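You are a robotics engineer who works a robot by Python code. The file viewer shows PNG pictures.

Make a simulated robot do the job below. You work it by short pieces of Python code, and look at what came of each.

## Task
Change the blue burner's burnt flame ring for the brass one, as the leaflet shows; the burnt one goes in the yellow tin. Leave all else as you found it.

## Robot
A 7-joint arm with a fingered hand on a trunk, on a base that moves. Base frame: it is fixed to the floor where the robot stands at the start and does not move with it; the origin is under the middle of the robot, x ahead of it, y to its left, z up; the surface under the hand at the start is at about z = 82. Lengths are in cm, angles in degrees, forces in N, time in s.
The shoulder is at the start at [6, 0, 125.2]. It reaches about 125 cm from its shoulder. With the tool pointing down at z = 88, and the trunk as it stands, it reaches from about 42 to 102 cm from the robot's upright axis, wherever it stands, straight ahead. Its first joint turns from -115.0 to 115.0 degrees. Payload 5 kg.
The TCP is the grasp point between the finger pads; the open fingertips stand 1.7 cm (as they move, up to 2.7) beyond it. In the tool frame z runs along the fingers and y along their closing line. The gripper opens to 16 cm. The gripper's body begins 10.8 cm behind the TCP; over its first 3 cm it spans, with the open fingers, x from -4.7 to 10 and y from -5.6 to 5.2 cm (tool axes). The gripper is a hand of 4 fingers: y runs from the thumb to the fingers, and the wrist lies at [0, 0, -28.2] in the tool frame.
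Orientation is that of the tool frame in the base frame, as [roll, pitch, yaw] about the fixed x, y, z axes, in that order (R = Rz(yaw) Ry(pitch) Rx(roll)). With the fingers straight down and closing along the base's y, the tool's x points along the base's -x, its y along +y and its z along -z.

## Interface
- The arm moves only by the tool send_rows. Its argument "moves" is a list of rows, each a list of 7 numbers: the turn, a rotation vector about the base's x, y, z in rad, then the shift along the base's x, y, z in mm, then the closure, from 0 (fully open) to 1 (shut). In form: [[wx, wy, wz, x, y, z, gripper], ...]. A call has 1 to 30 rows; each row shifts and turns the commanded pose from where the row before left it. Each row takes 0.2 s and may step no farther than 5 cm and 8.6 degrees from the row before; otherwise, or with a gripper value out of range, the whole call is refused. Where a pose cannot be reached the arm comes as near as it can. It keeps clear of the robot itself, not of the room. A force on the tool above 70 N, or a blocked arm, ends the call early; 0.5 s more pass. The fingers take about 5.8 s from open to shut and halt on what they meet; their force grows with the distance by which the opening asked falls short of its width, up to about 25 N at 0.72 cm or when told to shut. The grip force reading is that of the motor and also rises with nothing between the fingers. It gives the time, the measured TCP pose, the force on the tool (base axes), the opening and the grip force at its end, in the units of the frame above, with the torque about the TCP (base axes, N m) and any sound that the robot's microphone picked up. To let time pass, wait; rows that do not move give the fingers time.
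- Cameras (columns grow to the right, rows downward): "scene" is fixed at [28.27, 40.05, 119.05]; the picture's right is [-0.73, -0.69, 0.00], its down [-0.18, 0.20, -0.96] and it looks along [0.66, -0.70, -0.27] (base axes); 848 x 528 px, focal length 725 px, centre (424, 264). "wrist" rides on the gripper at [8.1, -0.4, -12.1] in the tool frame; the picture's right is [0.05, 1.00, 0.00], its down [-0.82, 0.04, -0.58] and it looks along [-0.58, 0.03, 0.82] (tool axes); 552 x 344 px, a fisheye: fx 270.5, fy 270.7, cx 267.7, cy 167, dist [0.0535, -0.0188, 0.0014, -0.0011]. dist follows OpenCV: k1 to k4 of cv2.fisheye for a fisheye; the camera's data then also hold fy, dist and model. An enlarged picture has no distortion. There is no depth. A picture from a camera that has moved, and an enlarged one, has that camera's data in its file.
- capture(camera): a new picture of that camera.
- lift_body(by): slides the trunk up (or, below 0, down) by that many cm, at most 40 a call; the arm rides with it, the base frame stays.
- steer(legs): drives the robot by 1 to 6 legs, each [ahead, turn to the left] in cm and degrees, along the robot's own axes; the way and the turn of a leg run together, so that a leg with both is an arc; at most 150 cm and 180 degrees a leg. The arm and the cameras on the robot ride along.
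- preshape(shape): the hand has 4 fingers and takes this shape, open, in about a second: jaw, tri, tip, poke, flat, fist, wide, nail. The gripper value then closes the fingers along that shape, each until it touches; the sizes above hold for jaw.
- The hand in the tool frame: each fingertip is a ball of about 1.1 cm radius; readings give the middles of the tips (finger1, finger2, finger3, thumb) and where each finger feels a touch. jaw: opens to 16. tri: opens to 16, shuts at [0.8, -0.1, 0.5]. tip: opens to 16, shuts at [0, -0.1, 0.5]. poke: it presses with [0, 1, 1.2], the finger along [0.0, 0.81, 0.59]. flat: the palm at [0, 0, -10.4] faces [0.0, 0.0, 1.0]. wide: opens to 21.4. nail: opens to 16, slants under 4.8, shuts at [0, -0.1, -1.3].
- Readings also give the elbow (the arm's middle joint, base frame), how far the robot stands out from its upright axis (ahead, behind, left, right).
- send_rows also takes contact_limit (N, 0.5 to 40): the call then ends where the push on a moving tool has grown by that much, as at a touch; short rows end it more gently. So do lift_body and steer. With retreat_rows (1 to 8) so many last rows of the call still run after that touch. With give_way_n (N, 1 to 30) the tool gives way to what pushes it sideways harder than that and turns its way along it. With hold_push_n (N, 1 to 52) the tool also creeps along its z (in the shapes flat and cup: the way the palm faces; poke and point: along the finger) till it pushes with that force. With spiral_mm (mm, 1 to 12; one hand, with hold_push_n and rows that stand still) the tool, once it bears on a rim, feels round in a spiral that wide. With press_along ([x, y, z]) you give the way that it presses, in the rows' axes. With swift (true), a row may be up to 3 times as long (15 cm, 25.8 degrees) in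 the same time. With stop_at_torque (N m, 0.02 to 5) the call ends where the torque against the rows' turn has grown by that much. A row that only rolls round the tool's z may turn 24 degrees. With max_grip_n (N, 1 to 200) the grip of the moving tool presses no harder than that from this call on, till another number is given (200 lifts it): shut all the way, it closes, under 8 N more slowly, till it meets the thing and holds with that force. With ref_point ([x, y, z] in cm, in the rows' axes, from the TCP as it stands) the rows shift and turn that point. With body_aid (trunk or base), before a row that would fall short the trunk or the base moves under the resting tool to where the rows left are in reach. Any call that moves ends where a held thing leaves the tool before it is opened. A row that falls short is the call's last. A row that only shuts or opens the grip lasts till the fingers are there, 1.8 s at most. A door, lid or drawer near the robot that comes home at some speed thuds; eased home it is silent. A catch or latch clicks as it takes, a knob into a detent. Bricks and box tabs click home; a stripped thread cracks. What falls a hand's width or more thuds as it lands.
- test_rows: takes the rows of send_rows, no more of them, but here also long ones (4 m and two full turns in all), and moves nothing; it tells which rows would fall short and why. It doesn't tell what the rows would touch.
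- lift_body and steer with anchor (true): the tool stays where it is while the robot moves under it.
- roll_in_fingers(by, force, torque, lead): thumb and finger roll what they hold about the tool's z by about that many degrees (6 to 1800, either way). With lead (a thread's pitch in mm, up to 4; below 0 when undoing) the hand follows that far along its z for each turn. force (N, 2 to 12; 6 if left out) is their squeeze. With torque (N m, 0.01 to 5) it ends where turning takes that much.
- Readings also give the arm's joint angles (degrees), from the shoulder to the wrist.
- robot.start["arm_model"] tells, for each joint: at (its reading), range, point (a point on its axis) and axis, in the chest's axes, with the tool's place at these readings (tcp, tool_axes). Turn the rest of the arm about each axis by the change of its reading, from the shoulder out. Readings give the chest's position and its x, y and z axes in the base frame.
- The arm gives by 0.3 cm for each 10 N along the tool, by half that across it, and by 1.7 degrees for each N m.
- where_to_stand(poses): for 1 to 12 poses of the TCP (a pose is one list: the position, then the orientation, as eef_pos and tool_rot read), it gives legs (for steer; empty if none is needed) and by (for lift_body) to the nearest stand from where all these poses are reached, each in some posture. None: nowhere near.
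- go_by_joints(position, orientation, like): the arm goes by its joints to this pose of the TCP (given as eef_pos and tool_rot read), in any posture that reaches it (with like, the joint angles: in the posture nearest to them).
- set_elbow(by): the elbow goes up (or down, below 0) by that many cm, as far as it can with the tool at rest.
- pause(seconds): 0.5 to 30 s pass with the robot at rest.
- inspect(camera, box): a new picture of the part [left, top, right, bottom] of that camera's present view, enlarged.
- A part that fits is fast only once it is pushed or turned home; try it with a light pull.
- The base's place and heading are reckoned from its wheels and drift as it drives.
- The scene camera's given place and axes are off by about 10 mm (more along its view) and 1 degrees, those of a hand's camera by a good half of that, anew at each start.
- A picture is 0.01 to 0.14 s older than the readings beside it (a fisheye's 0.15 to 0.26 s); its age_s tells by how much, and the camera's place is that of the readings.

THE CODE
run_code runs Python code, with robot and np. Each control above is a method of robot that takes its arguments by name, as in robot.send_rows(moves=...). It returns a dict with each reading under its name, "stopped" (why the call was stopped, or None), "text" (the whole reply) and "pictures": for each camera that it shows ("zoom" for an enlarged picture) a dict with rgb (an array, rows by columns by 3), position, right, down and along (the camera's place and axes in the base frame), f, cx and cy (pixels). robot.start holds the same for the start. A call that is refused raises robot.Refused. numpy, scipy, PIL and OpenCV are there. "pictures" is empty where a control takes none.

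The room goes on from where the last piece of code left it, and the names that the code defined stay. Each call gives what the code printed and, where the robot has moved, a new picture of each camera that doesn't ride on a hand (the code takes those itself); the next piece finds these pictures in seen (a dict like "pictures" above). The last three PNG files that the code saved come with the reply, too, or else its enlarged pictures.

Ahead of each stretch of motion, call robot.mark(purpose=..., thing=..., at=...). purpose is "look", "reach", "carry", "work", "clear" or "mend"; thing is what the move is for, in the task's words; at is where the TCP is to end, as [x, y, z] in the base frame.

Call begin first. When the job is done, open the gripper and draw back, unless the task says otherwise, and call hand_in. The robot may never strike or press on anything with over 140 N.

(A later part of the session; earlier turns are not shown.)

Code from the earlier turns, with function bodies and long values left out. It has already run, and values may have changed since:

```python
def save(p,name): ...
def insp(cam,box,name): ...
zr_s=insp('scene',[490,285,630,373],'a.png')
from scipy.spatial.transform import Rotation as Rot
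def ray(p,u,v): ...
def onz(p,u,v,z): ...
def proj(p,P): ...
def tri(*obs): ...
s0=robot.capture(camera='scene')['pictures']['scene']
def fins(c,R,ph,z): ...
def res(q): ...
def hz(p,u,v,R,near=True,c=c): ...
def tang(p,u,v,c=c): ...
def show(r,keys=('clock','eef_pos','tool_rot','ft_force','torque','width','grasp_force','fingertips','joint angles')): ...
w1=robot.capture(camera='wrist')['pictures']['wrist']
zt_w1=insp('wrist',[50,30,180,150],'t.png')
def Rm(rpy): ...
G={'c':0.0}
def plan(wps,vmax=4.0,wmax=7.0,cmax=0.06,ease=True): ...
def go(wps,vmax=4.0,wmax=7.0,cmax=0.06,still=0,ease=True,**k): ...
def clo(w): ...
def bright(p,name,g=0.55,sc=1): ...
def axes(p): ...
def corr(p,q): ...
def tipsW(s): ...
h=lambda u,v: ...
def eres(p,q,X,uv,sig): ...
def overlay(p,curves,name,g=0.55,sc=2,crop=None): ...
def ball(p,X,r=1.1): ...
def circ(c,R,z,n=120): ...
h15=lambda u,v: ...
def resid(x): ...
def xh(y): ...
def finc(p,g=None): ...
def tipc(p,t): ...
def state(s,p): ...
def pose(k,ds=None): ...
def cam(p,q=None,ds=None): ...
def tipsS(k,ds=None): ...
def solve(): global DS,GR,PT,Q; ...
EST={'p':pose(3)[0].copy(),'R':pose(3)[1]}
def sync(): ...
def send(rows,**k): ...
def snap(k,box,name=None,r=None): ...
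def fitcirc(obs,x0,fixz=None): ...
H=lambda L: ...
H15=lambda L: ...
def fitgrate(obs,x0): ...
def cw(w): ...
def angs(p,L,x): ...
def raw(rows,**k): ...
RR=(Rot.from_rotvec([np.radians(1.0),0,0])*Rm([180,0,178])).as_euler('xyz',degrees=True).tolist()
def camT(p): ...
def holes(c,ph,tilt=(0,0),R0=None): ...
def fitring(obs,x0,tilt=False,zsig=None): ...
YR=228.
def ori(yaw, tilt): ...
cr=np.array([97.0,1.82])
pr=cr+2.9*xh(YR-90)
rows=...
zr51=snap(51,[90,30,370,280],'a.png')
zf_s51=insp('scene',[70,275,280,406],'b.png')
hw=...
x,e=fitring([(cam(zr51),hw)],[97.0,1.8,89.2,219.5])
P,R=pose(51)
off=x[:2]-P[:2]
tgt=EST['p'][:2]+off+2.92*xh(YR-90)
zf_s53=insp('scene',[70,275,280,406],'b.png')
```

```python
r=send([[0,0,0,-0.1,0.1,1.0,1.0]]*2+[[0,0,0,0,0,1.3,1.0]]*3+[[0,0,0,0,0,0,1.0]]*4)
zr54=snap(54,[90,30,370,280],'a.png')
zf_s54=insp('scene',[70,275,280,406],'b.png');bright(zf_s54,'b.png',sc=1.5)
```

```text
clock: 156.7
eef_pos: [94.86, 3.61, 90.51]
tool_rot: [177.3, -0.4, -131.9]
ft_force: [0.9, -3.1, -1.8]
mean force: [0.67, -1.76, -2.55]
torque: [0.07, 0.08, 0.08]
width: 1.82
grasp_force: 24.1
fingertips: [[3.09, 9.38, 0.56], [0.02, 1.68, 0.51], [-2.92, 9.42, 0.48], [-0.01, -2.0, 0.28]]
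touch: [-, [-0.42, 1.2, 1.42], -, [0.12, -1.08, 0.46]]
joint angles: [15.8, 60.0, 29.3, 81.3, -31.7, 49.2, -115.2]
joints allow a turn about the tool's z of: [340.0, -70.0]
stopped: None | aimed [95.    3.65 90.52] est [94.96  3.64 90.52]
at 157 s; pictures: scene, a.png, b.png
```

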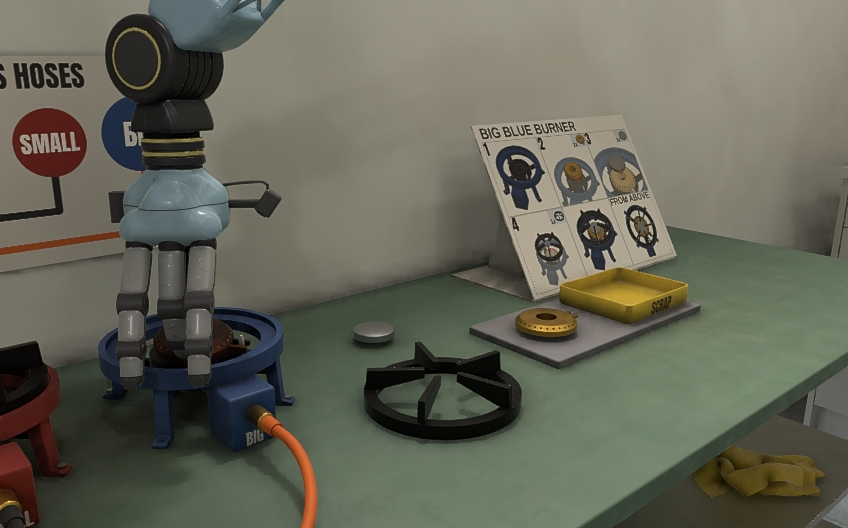

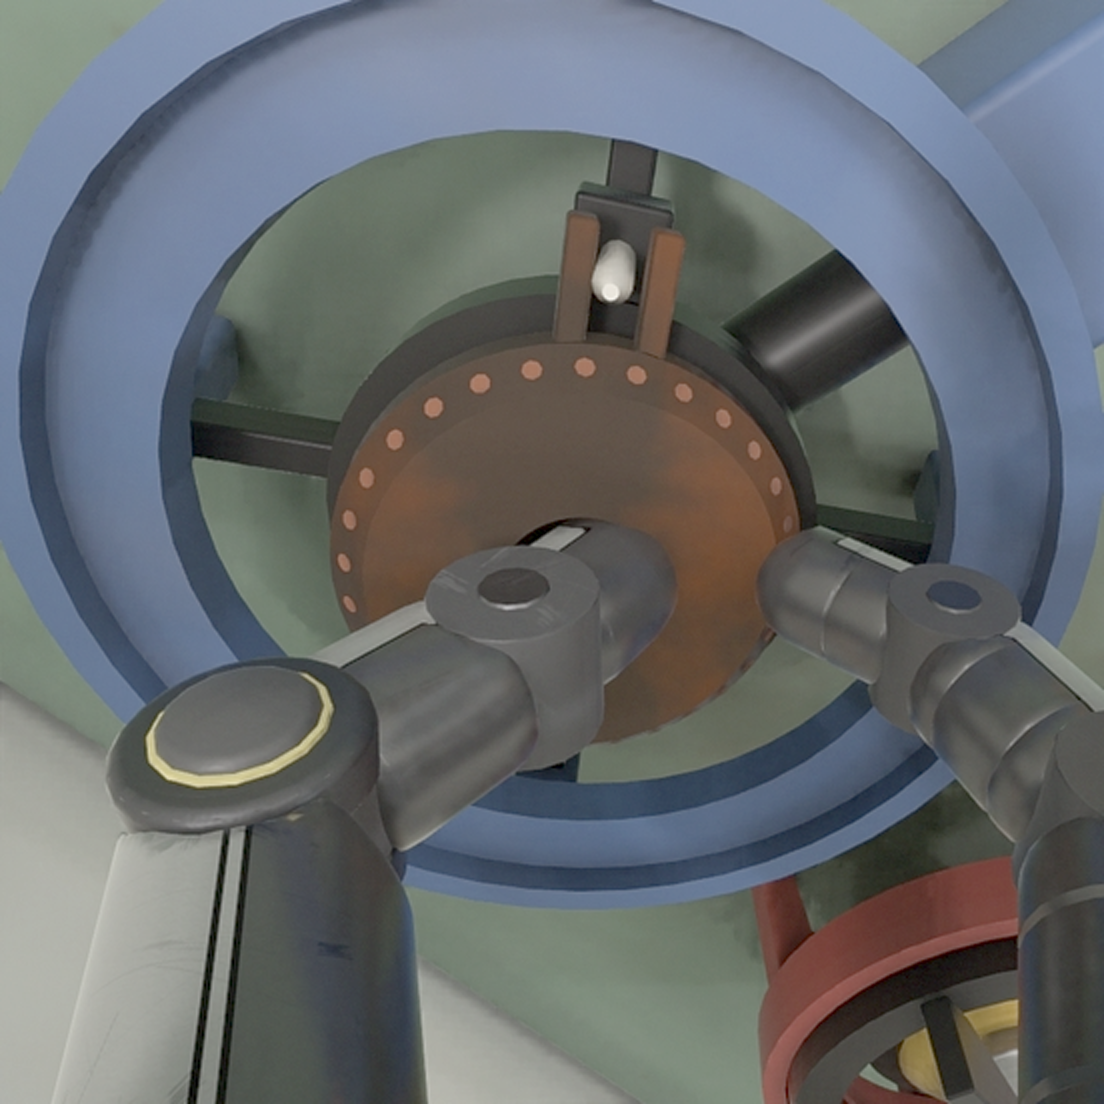

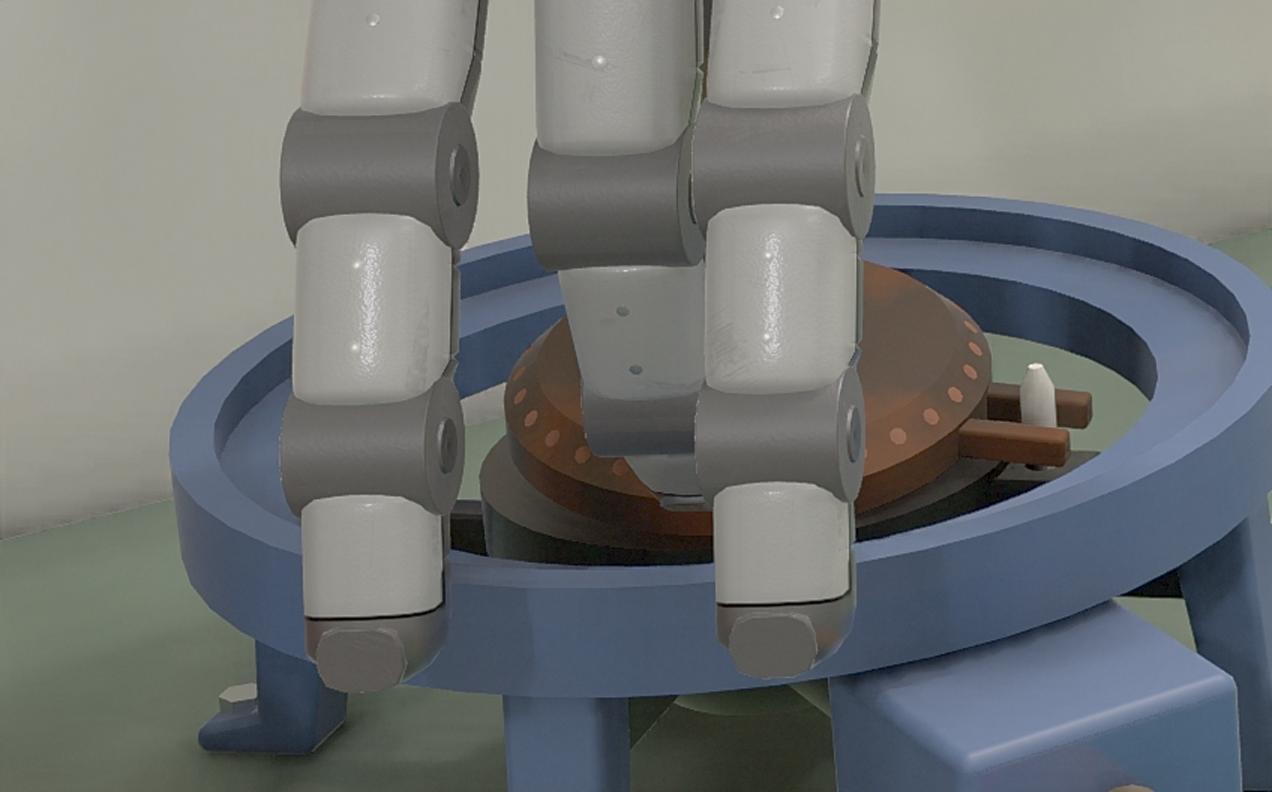

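```python
YR=186.
cr=np.array([97.03,1.86]);pr=cr-2.5*xh(YR-90)
robot.mark(purpose='mend',thing='burnt flame ring',at=[*map(float,pr),91.6])
r=send([[0,0,0,0,0,-2.5,1.0],[0,0,0,0,0,-2,1.0],[0,0,0,0,0,0,clo(3.0)]])
zr55=snap(55,[90,30,370,280],'c.png')
if r['grasp_force']<1.5:
    p0=EST['p'].copy()
    r=go([([p0[0],p0[1],92.0],None,None),([96.3,1.5,92.4],ori(207,4),clo(3.2)),([*pr,91.7],ori(YR,6.0),clo(3.2))],vmax=0.9,wmax=6)
    zr56=snap(56,[170,30,450,280],'a.png')
    zf_s56=insp('scene',[110,275,280,381],'b.png');bright(zf_s56,'b.png',sc=1.5)
```

```text
clock: 158.6
eef_pos: [94.89, 3.88, 90.18]
tool_rot: [177.5, -0.2, -132.1]
ft_force: [-2.7, 3.5, 1.0]
torque: [-0.04, -0.03, 0.02]
width: 3.14
grasp_force: 0.0
fingertips: [[3.01, 12.26, -1.32], [-0.06, 2.64, 0.6], [-3.02, 12.24, -1.21], [0.08, -2.66, 0.29]]
touch: [-, -, -, [0.1, -3.87, -0.09]]
joint angles: [15.6, 60.1, 29.1, 81.6, -31.9, 48.6, -114.8]
joints allow a turn about the tool's z of: [340.0, -70.0]
stopped: None | aimed [94.96  3.64 90.07] est [94.94  3.71 90.1 ] 

clock: 161.3
eef_pos: [97.3, -0.86, 91.62]
tool_rot: [174.3, -0.1, -174.1]
ft_force: [-0.3, -0.4, -1.0]
torque: [0.01, -0.05, 0.0]
width: 3.29
grasp_force: 0.0
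fingertips: [[2.99, 12.55, -1.46], [-0.06, 2.64, 0.6], [-2.99, 12.41, -1.51], [-0.04, -2.92, 0.44]]
joint angles: [16.4, 59.0, 23.1, 78.2, -19.1, 47.7, -86.4]
joints allow a turn about the tool's z of: [310.0, -110.0]
stopped: None | aimed [97.29 -0.63 91.7 ] est [97.29 -0.7  91.68]
at 161 s; pictures: scene, c.png, a.png, b.png
```

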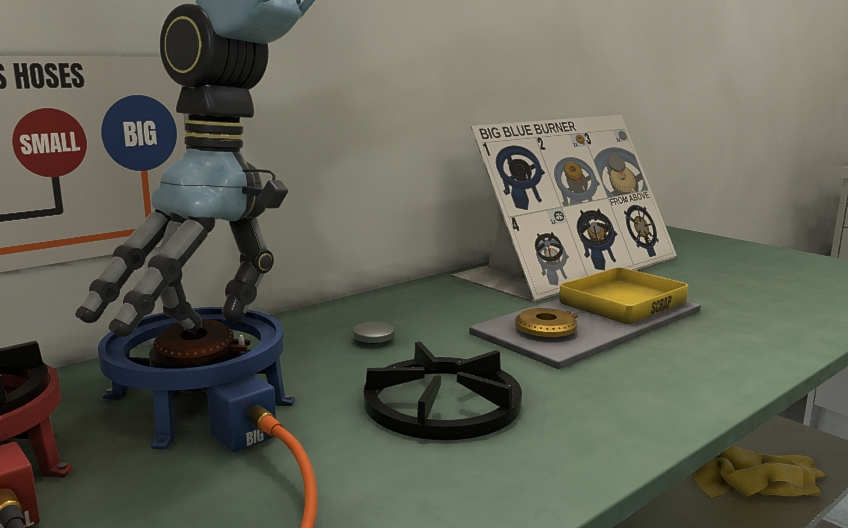

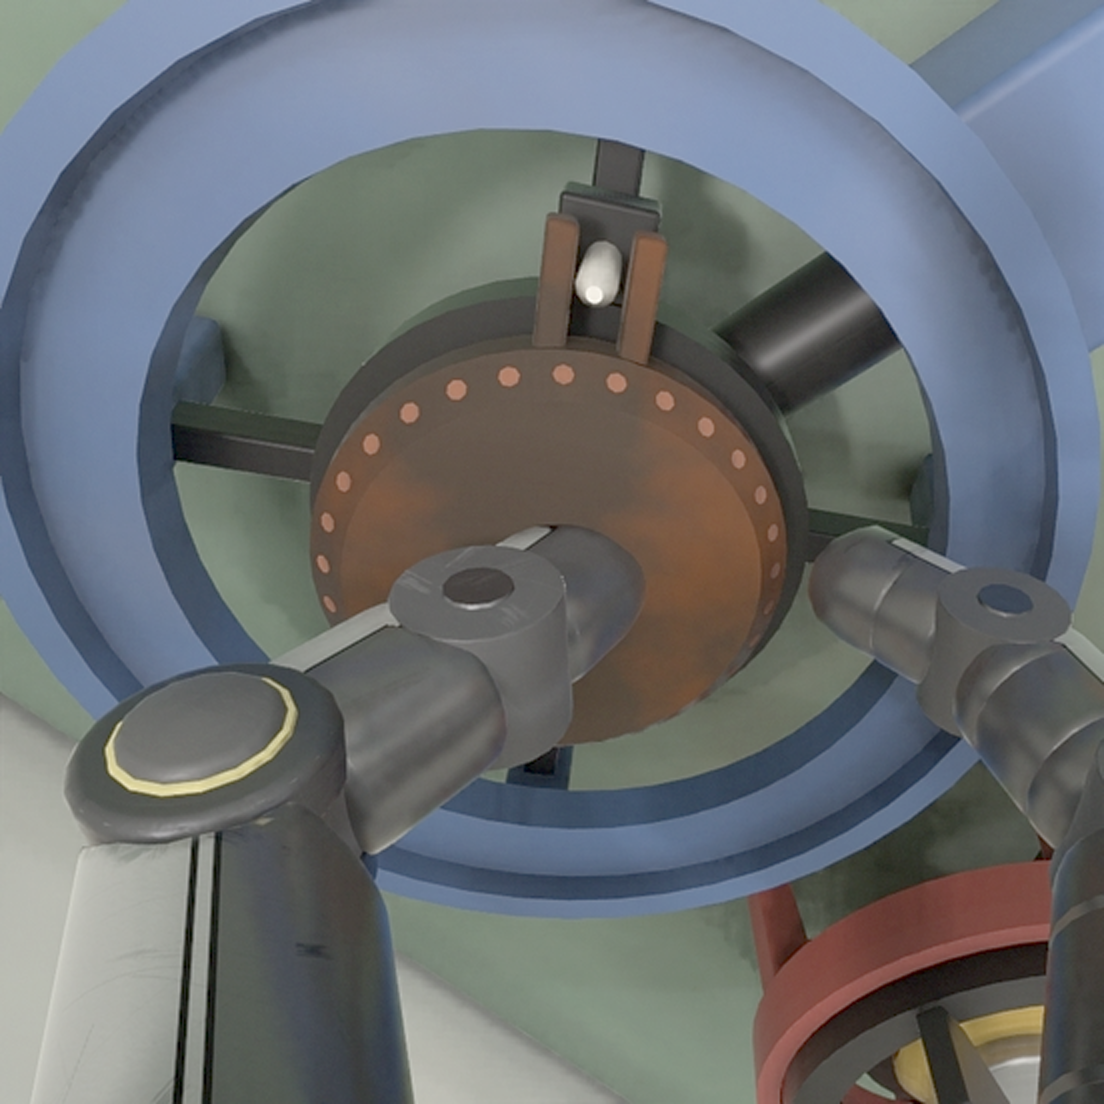

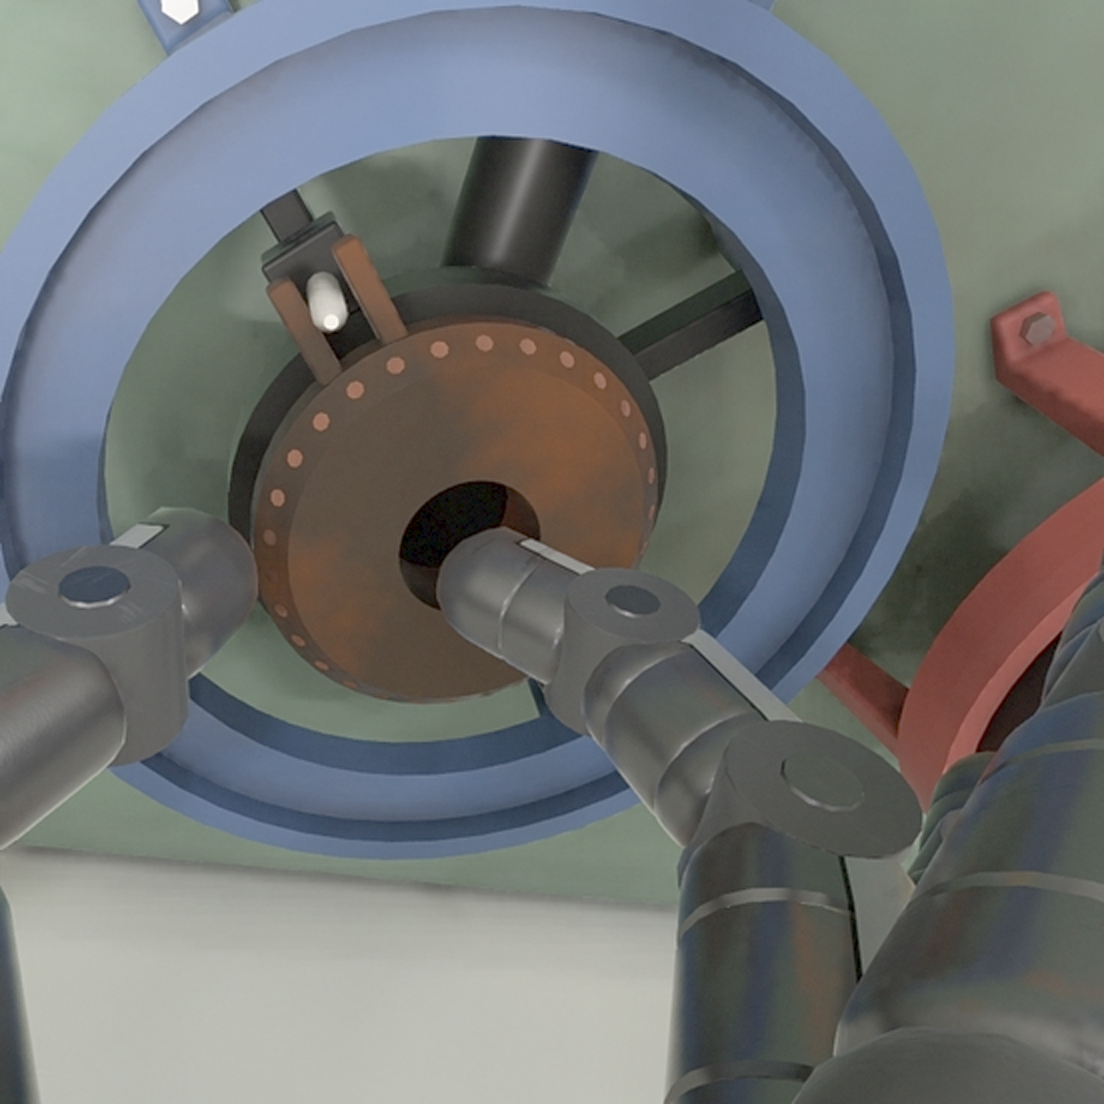

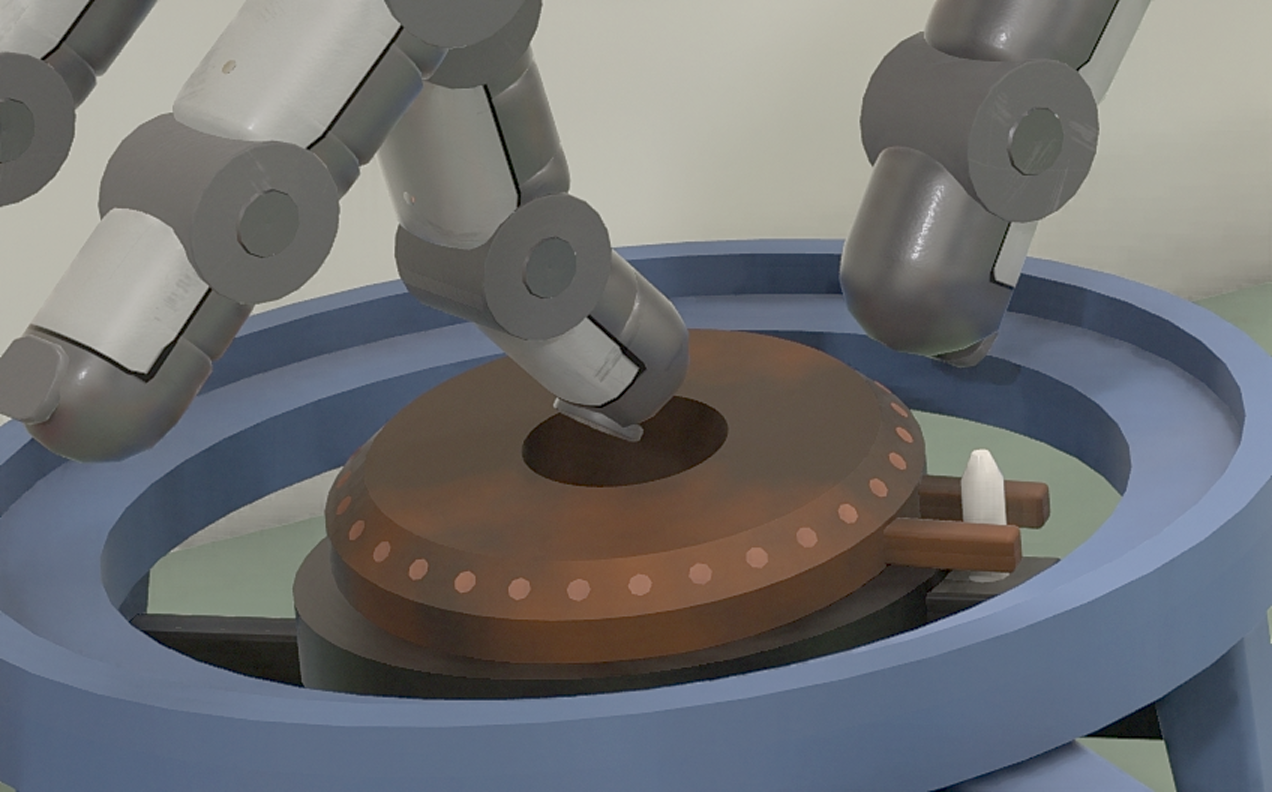

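```python
hw=H([(299,641),(282,611),(270,537),(278,497),(295,458),(321,421),(355,390),(395,365),(439,348),(484,343),(528,346),(567,359),(600,380),(626,408),(643,440),(651,474)])
hs=H15([(344,505),(356,530),(382,551),(418,569),(465,582),(519,589),(578,590),(640,584),(700,573),(756,557),(807,537),(848,514),(879,488),(897,461),(904,434),(900,409)])
x,e=fitring([(cam(zr56),hw)],[97.0,1.8,89.55,219],tilt=True);P,R=pose(56);print('wrist',x,e,'tool',R.inv().apply(x[:3]-P),P)
xs,e=fitring([(cam(zf_s56),hs)],[97.0,1.8,89.55,219],tilt=True);print('scene',xs,e)
xb,e=fitring([(cam(zf_s56),hs),(cam(zr56),hw)],[97.0,1.8,89.55,219],tilt=True);print('both',xb,e)
```

```text
wrist [ 97.06   1.62  89.74 217.14  -4.4   -5.57] 0.4 tool [0.07 2.25 2.11] [97.39 -0.81 91.63]
scene [ 97.07   1.77  89.5  216.44  -2.33  -2.79] 2.86
both [ 97.16   1.7   89.6  217.02  -4.19  -5.51] 2.4
at 161 s; pictures: none, as the robot has not moved
```

```python
Rt=Rot.from_rotvec(np.radians([x[4],x[5],0]))
Rh=Rt*Rm(ori(YR,7.0))
fc=x[:3]+Rt.apply([*(-0.33*xh(YR-90)),0.1])
pt=fc-Rh.apply([0,2.47,0.62]);print(pt,Rh.as_euler('xyz',degrees=True),'thumb',pt+Rh.apply([0,-2.77,0.42]))
EST['p']=P.copy();sync()
up=Rt.apply([0,0,1.]);o=Rh.as_euler('xyz',degrees=True).tolist()
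robot.mark(purpose='reach',thing='burnt flame ring',at=[*map(float,pt)])
r=go([(pt+1.2*up,o,clo(2.95)),(pt,o,None)],vmax=0.25,wmax=2.5,ease=False,contact_limit=3)
zr57=snap(57,[170,30,450,280],'a.png')
zf_s57=insp('scene',[110,275,280,381],'b.png');bright(zf_s57,'b.png',sc=1.5)
```

```text
[97.31 -1.18 90.4 ] [ 177.97    5.07 -173.78] thumb [97.65 -3.91 89.89]
clock: 163.4
eef_pos: [97.32, -1.23, 90.42]
tool_rot: [178.2, 5.4, -173.8]
ft_force: [-0.2, 0.1, 0.6]
torque: [0.04, 0.01, 0.01]
width: 2.78
grasp_force: 0.1
fingertips: [[2.99, 12.55, -1.46], [0.0, 2.6, 0.74], [-2.99, 12.45, -1.46], [-0.04, -2.84, 0.5]]
joint angles: [14.3, 56.7, 19.7, 84.1, -22.5, 37.8, -82.6]
joints allow a turn about the tool's z of: [310.0, -110.0]
stopped: None | aimed [97.31 -1.18 90.4 ] est [97.31 -1.19 90.41]
at 163 s; pictures: scene, a.png, b.png
```

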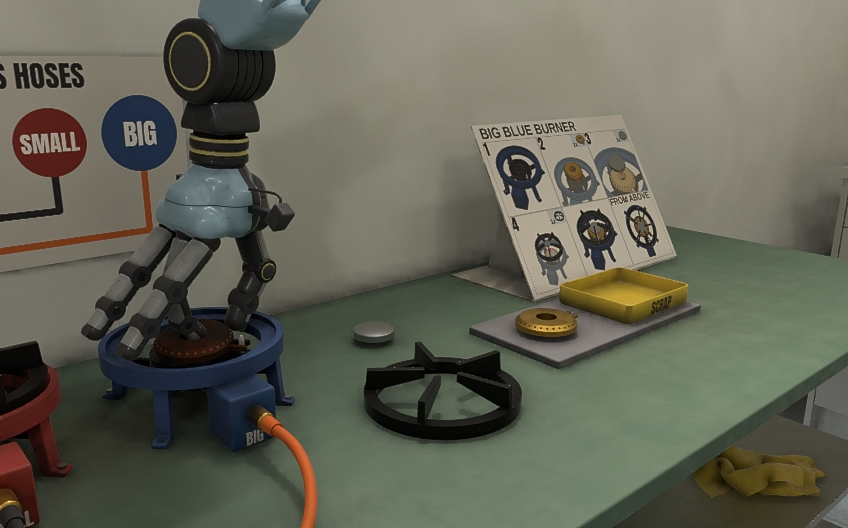

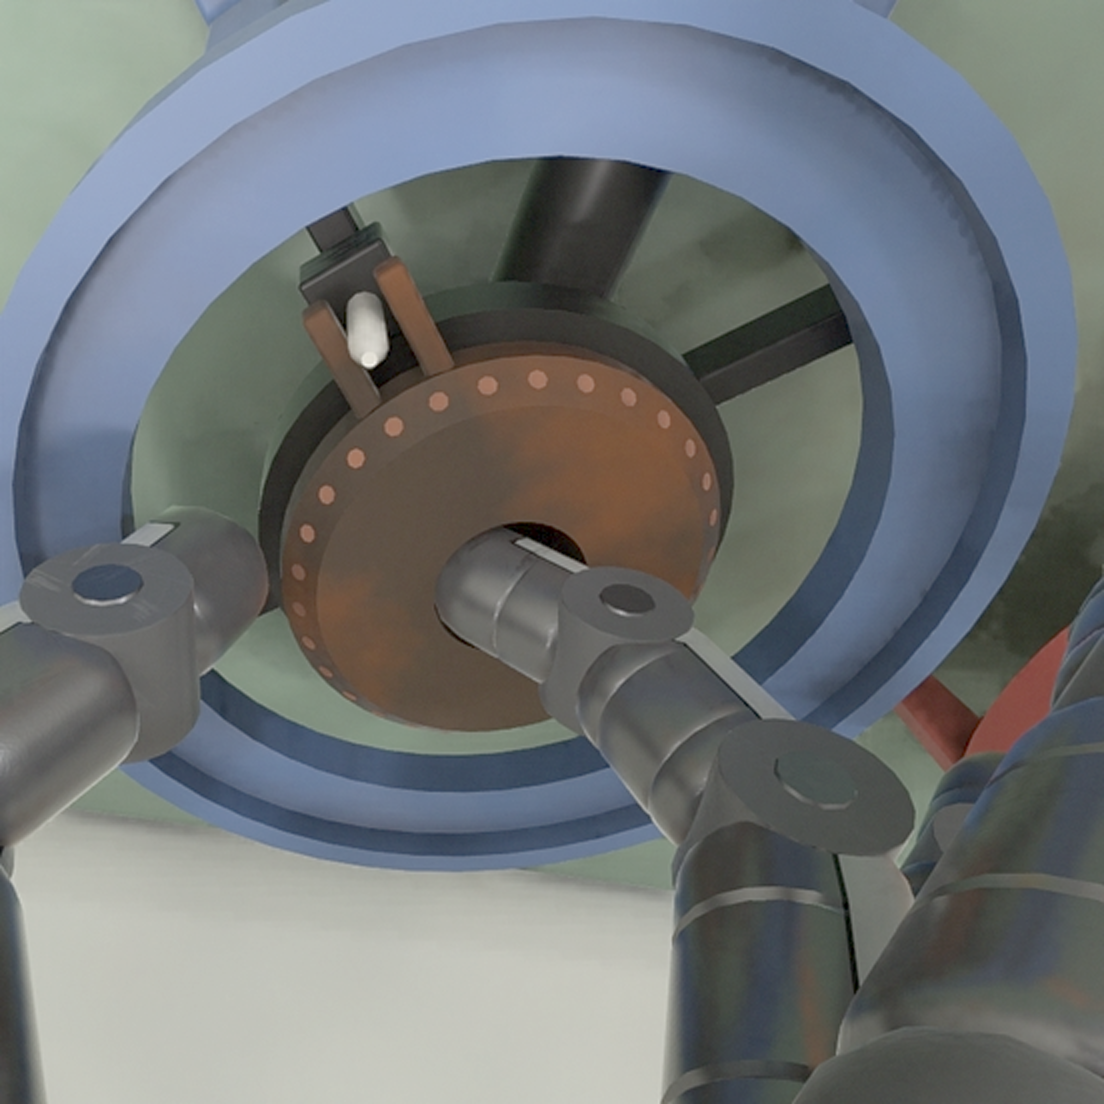

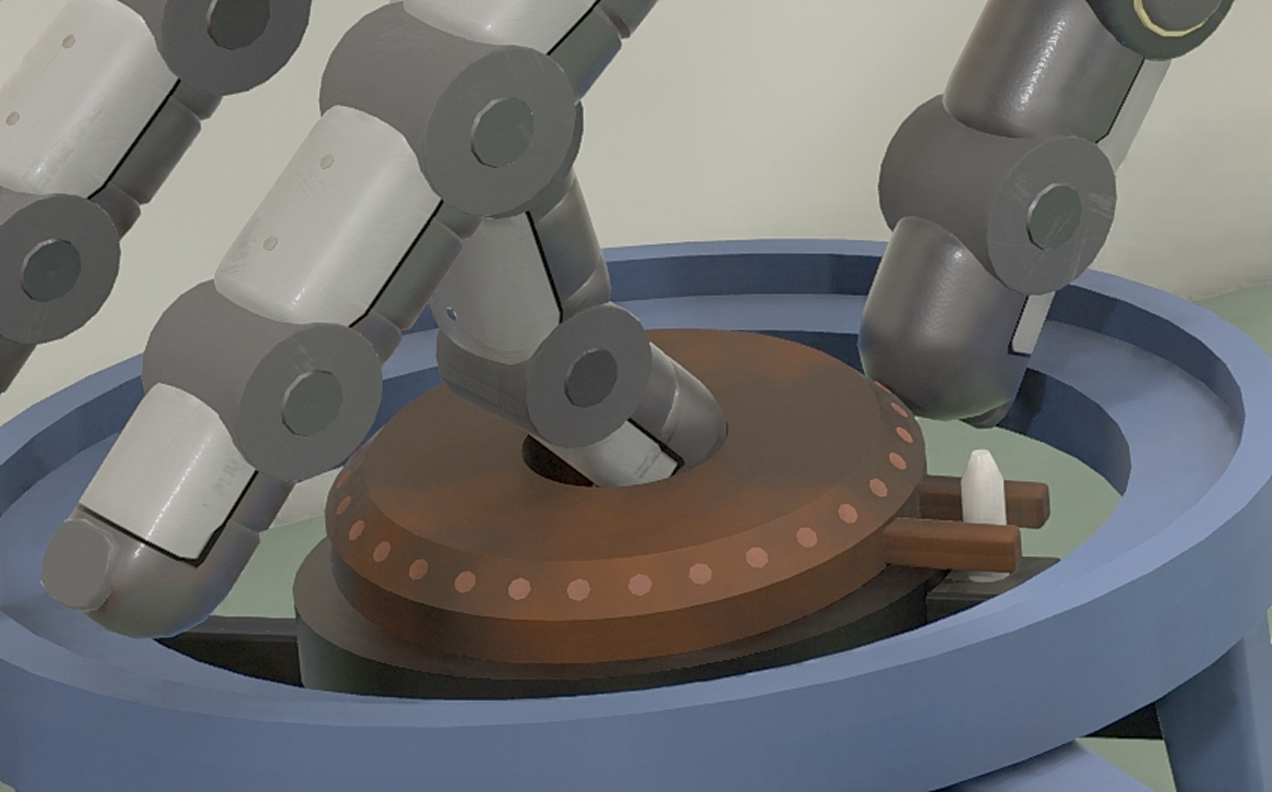

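```python
hw=H([(308,643),(299,611),(299,572),(308,533),(327,494),(356,458),(394,426),(439,401),(488,385),(538,379),(586,383),(629,396),(664,419),(690,447),(707,481)])
x,e=fitring([(cam(zr57),hw)],[97.0,1.7,89.7,217],tilt=True);P,R=pose(57);print('wrist',x,e,'tool',R.inv().apply(x[:3]-P),P)
c=G['c']
r=send([[0,0,0,*map(float,-1.0*up),c]]*2+[[0,0,0,0,0,0,1.0]]*5,max_grip_n=22)
zf_s58=insp('scene',[110,275,280,381],'c.png');bright(zf_s58,'c.png',sc=1.5)
if r['grasp_force']>14:
    robot.mark(purpose='carry',thing='burnt flame ring',at=[78,-58,85.4])
    w=-Rt.as_rotvec()/6
    ref=(x[:3]-P)+np.array([0,0,-1.5])
    r=raw([[0,0,0,0,0,1.5,1.0]]+[[*map(float,w),-0.15,0.15,0.6,1.0]]*6+[[0,0,0,0,0,0,1.0]]*3,ref_point=[*map(float,ref)])
zr59=snap(59,[170,30,450,280],'a.png')
zf_s59=insp('scene',[110,275,280,381],'b.png');bright(zf_s59,'b.png',sc=1.5)
```

```text
wrist [ 97.01   1.74  89.71 217.32  -4.7   -5.72] 0.38 tool [0.06 2.89 0.78] [97.32 -1.16 90.4 ]
clock: 165.8
eef_pos: [97.3, -1.17, 90.12]
tool_rot: [177.7, 5.3, -173.9]
ft_force: [-0.6, 1.4, 0.2]
mean force: [-0.22, 1.09, 0.07]
torque: [0.34, 0.19, -0.04]
width: 2.14
grasp_force: 22.0
fingertips: [[2.98, 10.36, 0.01], [-0.05, 2.34, 0.61], [-3.01, 9.46, 0.35], [0.0, -2.1, 0.31]]
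touch: [[3.63, 11.29, 0.69], [-0.01, 1.53, 0.44], -, [-0.25, -1.29, 0.48]]
joint angles: [14.6, 57.1, 20.1, 83.6, -22.2, 38.2, -83.0]
joints allow a turn about the tool's z of: [310.0, -110.0]
stopped: None | aimed [97.33 -1.21 90.21] est [97.32 -1.2  90.18] 

clock: 167.9
eef_pos: [97.48, -1.24, 90.34]
tool_rot: [173.4, 0.4, -174.1]
ft_force: [-0.2, 0.2, -3.9]
mean force: [0.14, 0.07, -3.0]
torque: [-0.11, -0.03, 0.03]
width: 2.14
grasp_force: 22.2
fingertips: [[2.99, 9.52, 0.35], [-0.05, 2.34, 0.61], [-3.0, 9.37, 0.37], [0.0, -2.1, 0.31]]
touch: [-, [-0.04, 1.58, 0.47], -, [-0.21, -1.12, 0.55]]
joint angles: [17.2, 60.2, 23.6, 77.9, -19.1, 46.7, -87.2]
joints allow a turn about the tool's z of: [310.0, -100.0]
at 168 s; pictures: scene, c.png, a.png, b.png
```

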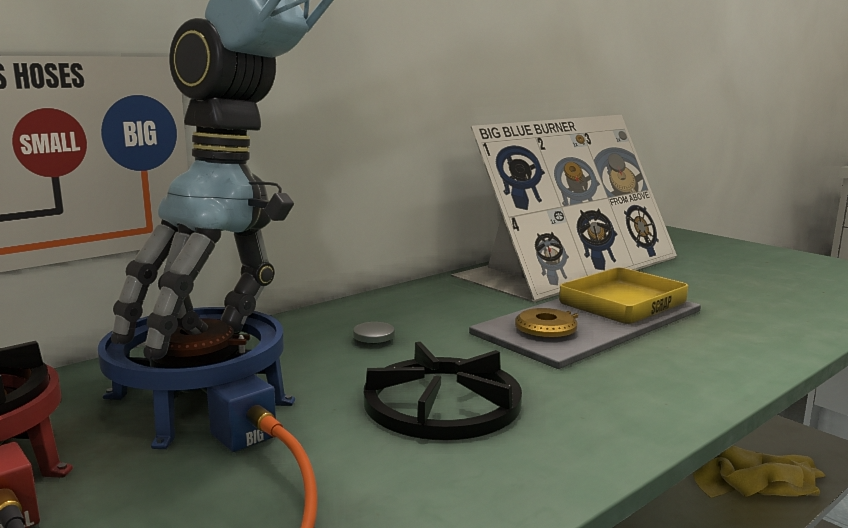

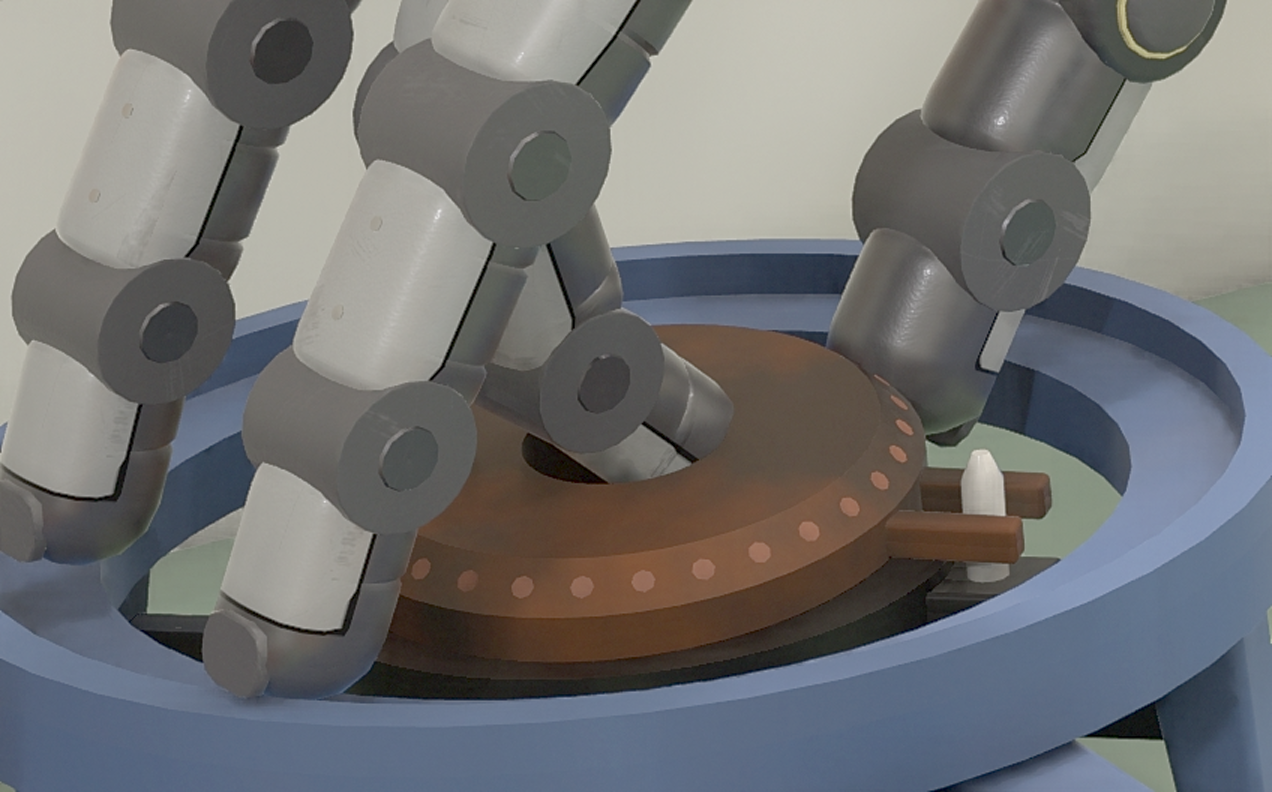

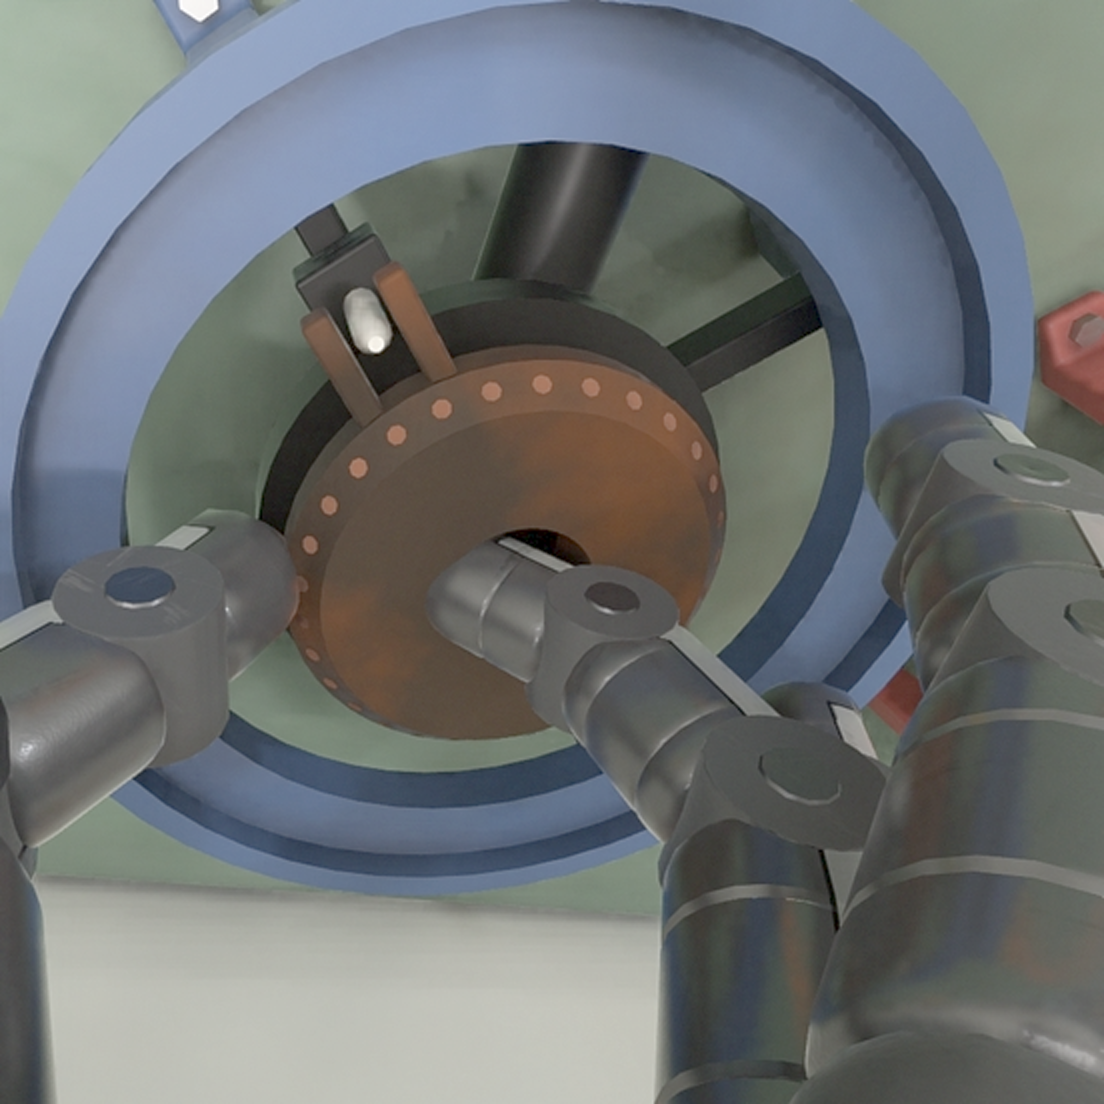

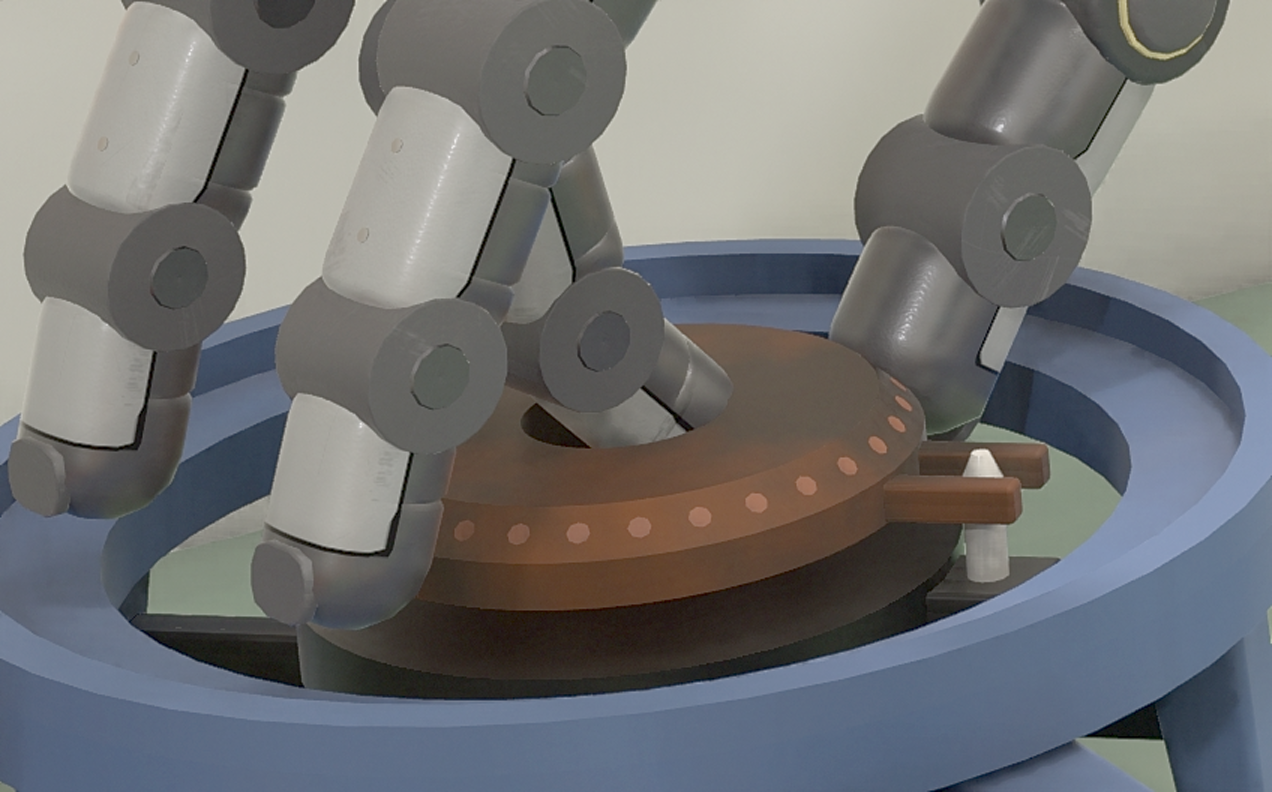

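```python
hw=H([(312,655),(310,544),(329,505),(358,468),(396,434),(442,409),(491,391),(542,384),(590,387),(634,400),(669,422),(697,450),(713,483)])
x,e=fitring([(cam(zr59),hw)],[97.0,1.7,90.0,217],tilt=True);P,R=pose(59);RT=R.inv().apply(x[:3]-P);print('wrist',x,e,'tool',RT,P)
bright(zt_w1,'a.png',g=0.8,sc=2)
zt_s=insp('scene',[545,250,715,356],'b.png');bright(zt_s,'b.png',g=0.7,sc=1.5)
```

```text
wrist [ 97.1    1.75  90.17 218.03  -1.47  -0.1 ] 0.31 tool [0.08 2.95 0.52] [97.49 -1.22 90.36]
at 168 s; pictures: a.png, b.png
```

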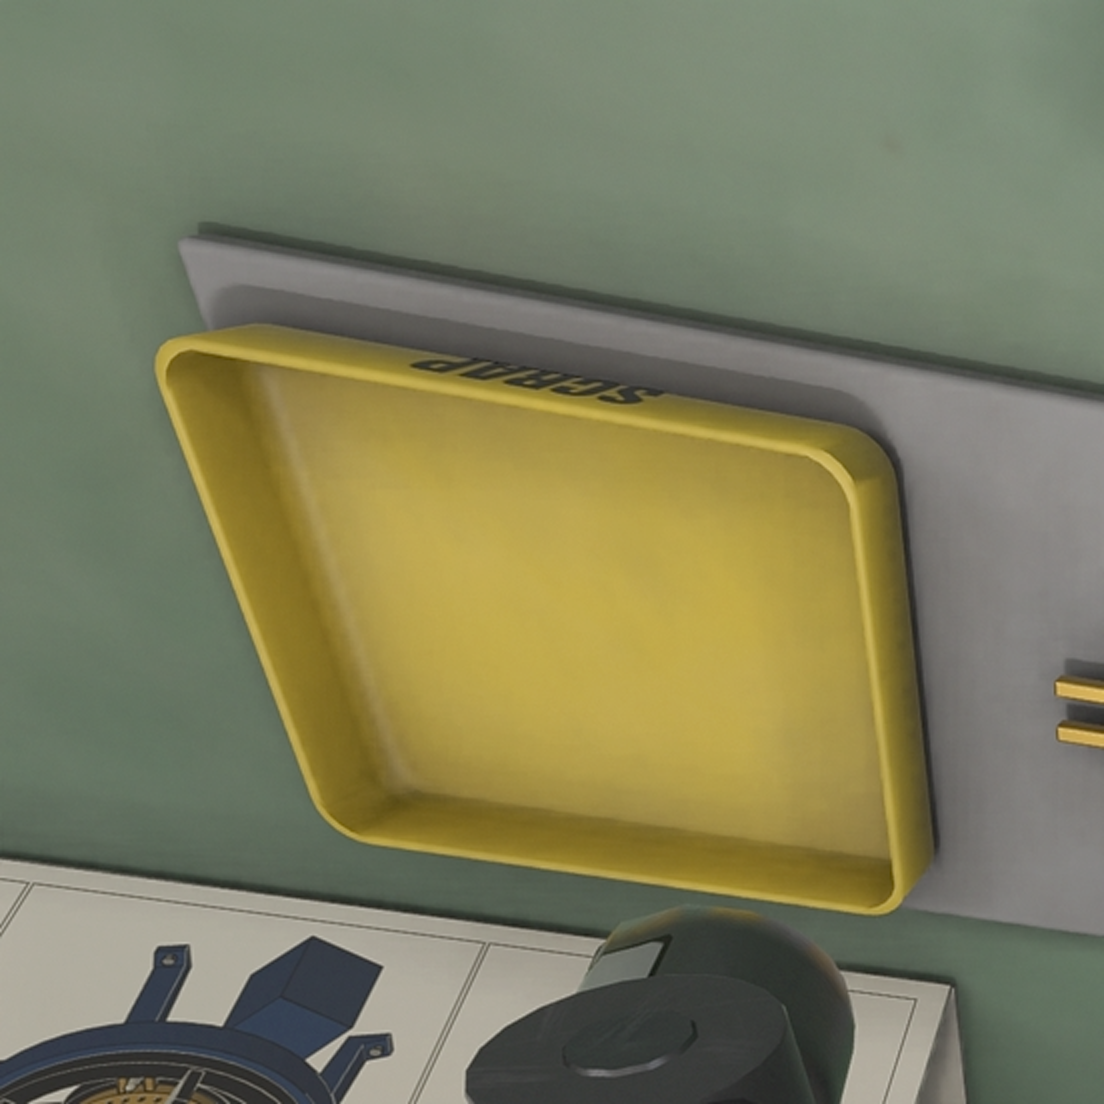

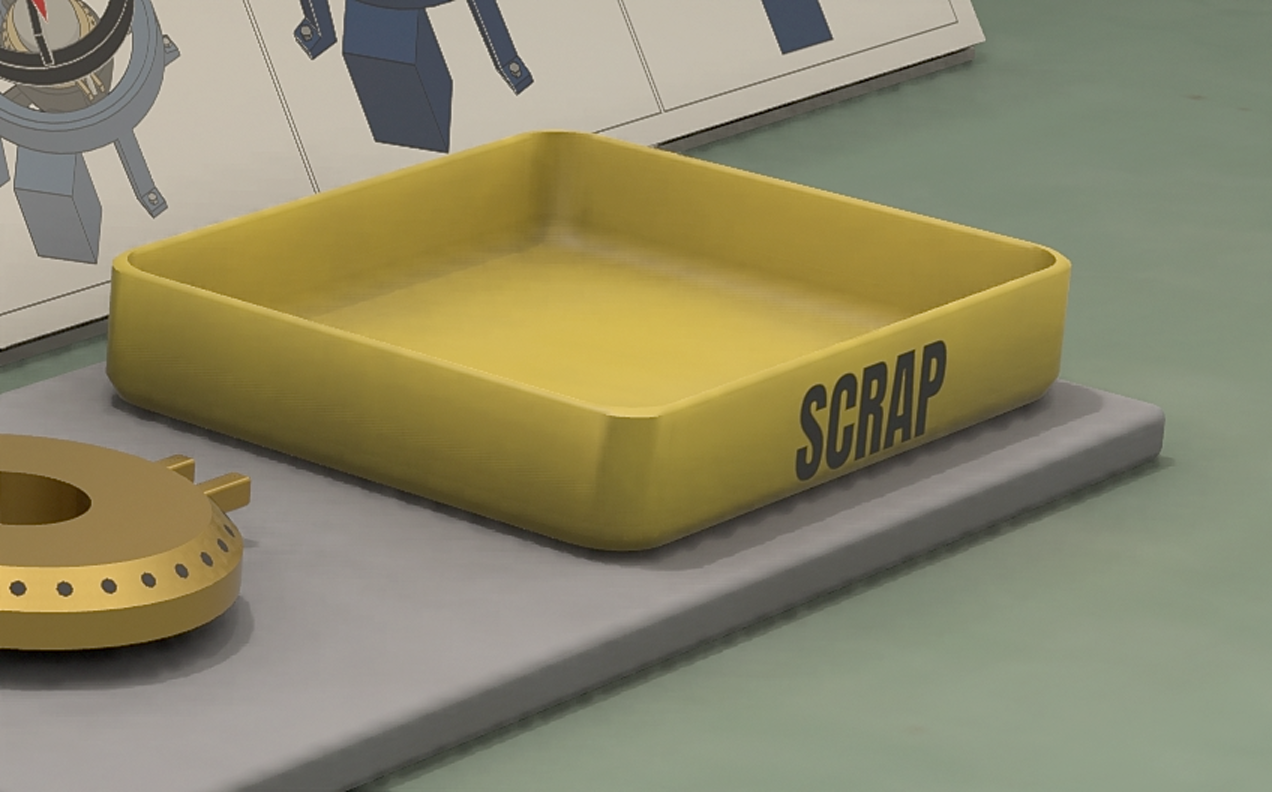

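```python
TC=[]
for a,b in[((632,413),(842,462)),((1063,260),(168,351)),((555,132),(338,830)),((121,263),(892,906))]:
    X,e=tri((cam(zt_s),*h15(*a)),(cam(zt_w1),*h(*b)));TC.append(X);print(X,e)
TC=np.array(TC);print(TC.mean(0))
print('leaflet corner',tri((cam(zr_s),268,90),(cam(zt_w1),*h(951,984))))
pc=cam(s0);print('leaflet top',tri((pc,472,125),(cam(w1),85,326)))
```

```text
[ 72.07 -50.61  86.14] [0.06, 0.06]
[ 70.38 -65.95  86.08] [0.06, 0.06]
[ 82.71 -67.62  86.03] [0.03, 0.03]
[ 84.31 -52.28  86.1 ] [0.02, 0.02]
[ 77.37 -59.12  86.09]
leaflet corner (array([ 89.33, -52.88,  82.39]), [0.07, 0.07])
leaflet top (array([114.59, -67.05, 108.  ]), [0.62, 0.62])
at 168 s; pictures: none, as the robot has not moved
```

```python
OT=ori(173.5,8.0)
ptin=np.array([78.38,-56.0,84.95])-Rm(OT).apply(RT);print(ptin)
robot.mark(purpose='carry',thing='burnt flame ring',at=[*map(float,ptin)])
p0=EST['p'].copy()
wps=[(p0+[0,0,2.5],None,None),(p0+[-1,-3,4],None,None),(ptin+[2,6,8],OT,None),(ptin+[0.3,1,6.3],None,None),(ptin+[0,0,3.8],None,None)]
rows=plan(wps,vmax=2.6);print(len(rows),robot.test_rows(moves=rows)['text'])
r=send(rows)
zt60=snap(60,[120,0,500,300],'a.png')
zt_s60=insp('scene',[500,200,715,356],'b.png');bright(zt_s60,'b.png',g=0.7,sc=1.5)
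zseat_s=insp('scene',[130,300,270,388],'c.png');bright(zseat_s,'c.png',sc=1.5,g=0.45)
```

```text
[ 78.12 -58.98  85.06]
27 every row is in reach
fingertips at the last pose, as now bent (base frame): [[76.2, -49.2, 90.1], [78.4, -56.5, 88.8], [82.2, -49.9, 90.1], [77.9, -60.9, 88.4]]
clock: 173.9
eef_pos: [78.06, -58.92, 89.12]
tool_rot: [172.2, -0.5, 173.5]
ft_force: [0.0, -0.5, -2.0]
torque: [-0.12, 0.02, -0.03]
width: 2.14
grasp_force: 21.8
fingertips: [[2.99, 9.52, 0.35], [-0.05, 2.34, 0.61], [-3.0, 9.37, 0.37], [0.0, -2.1, 0.31]]
touch: [-, [-0.04, 1.55, 0.44], -, [-0.16, -1.13, 0.5]]
joint angles: [57.0, 68.2, 22.2, 60.9, -17.3, 59.4, -121.1]
joints allow a turn about the tool's z of: [330.0, -60.0]
stopped: None | aimed [ 78.12 -58.98  88.86] est [ 78.1  -58.96  88.94]
at 174 s; pictures: scene, a.png, b.png, c.png
```

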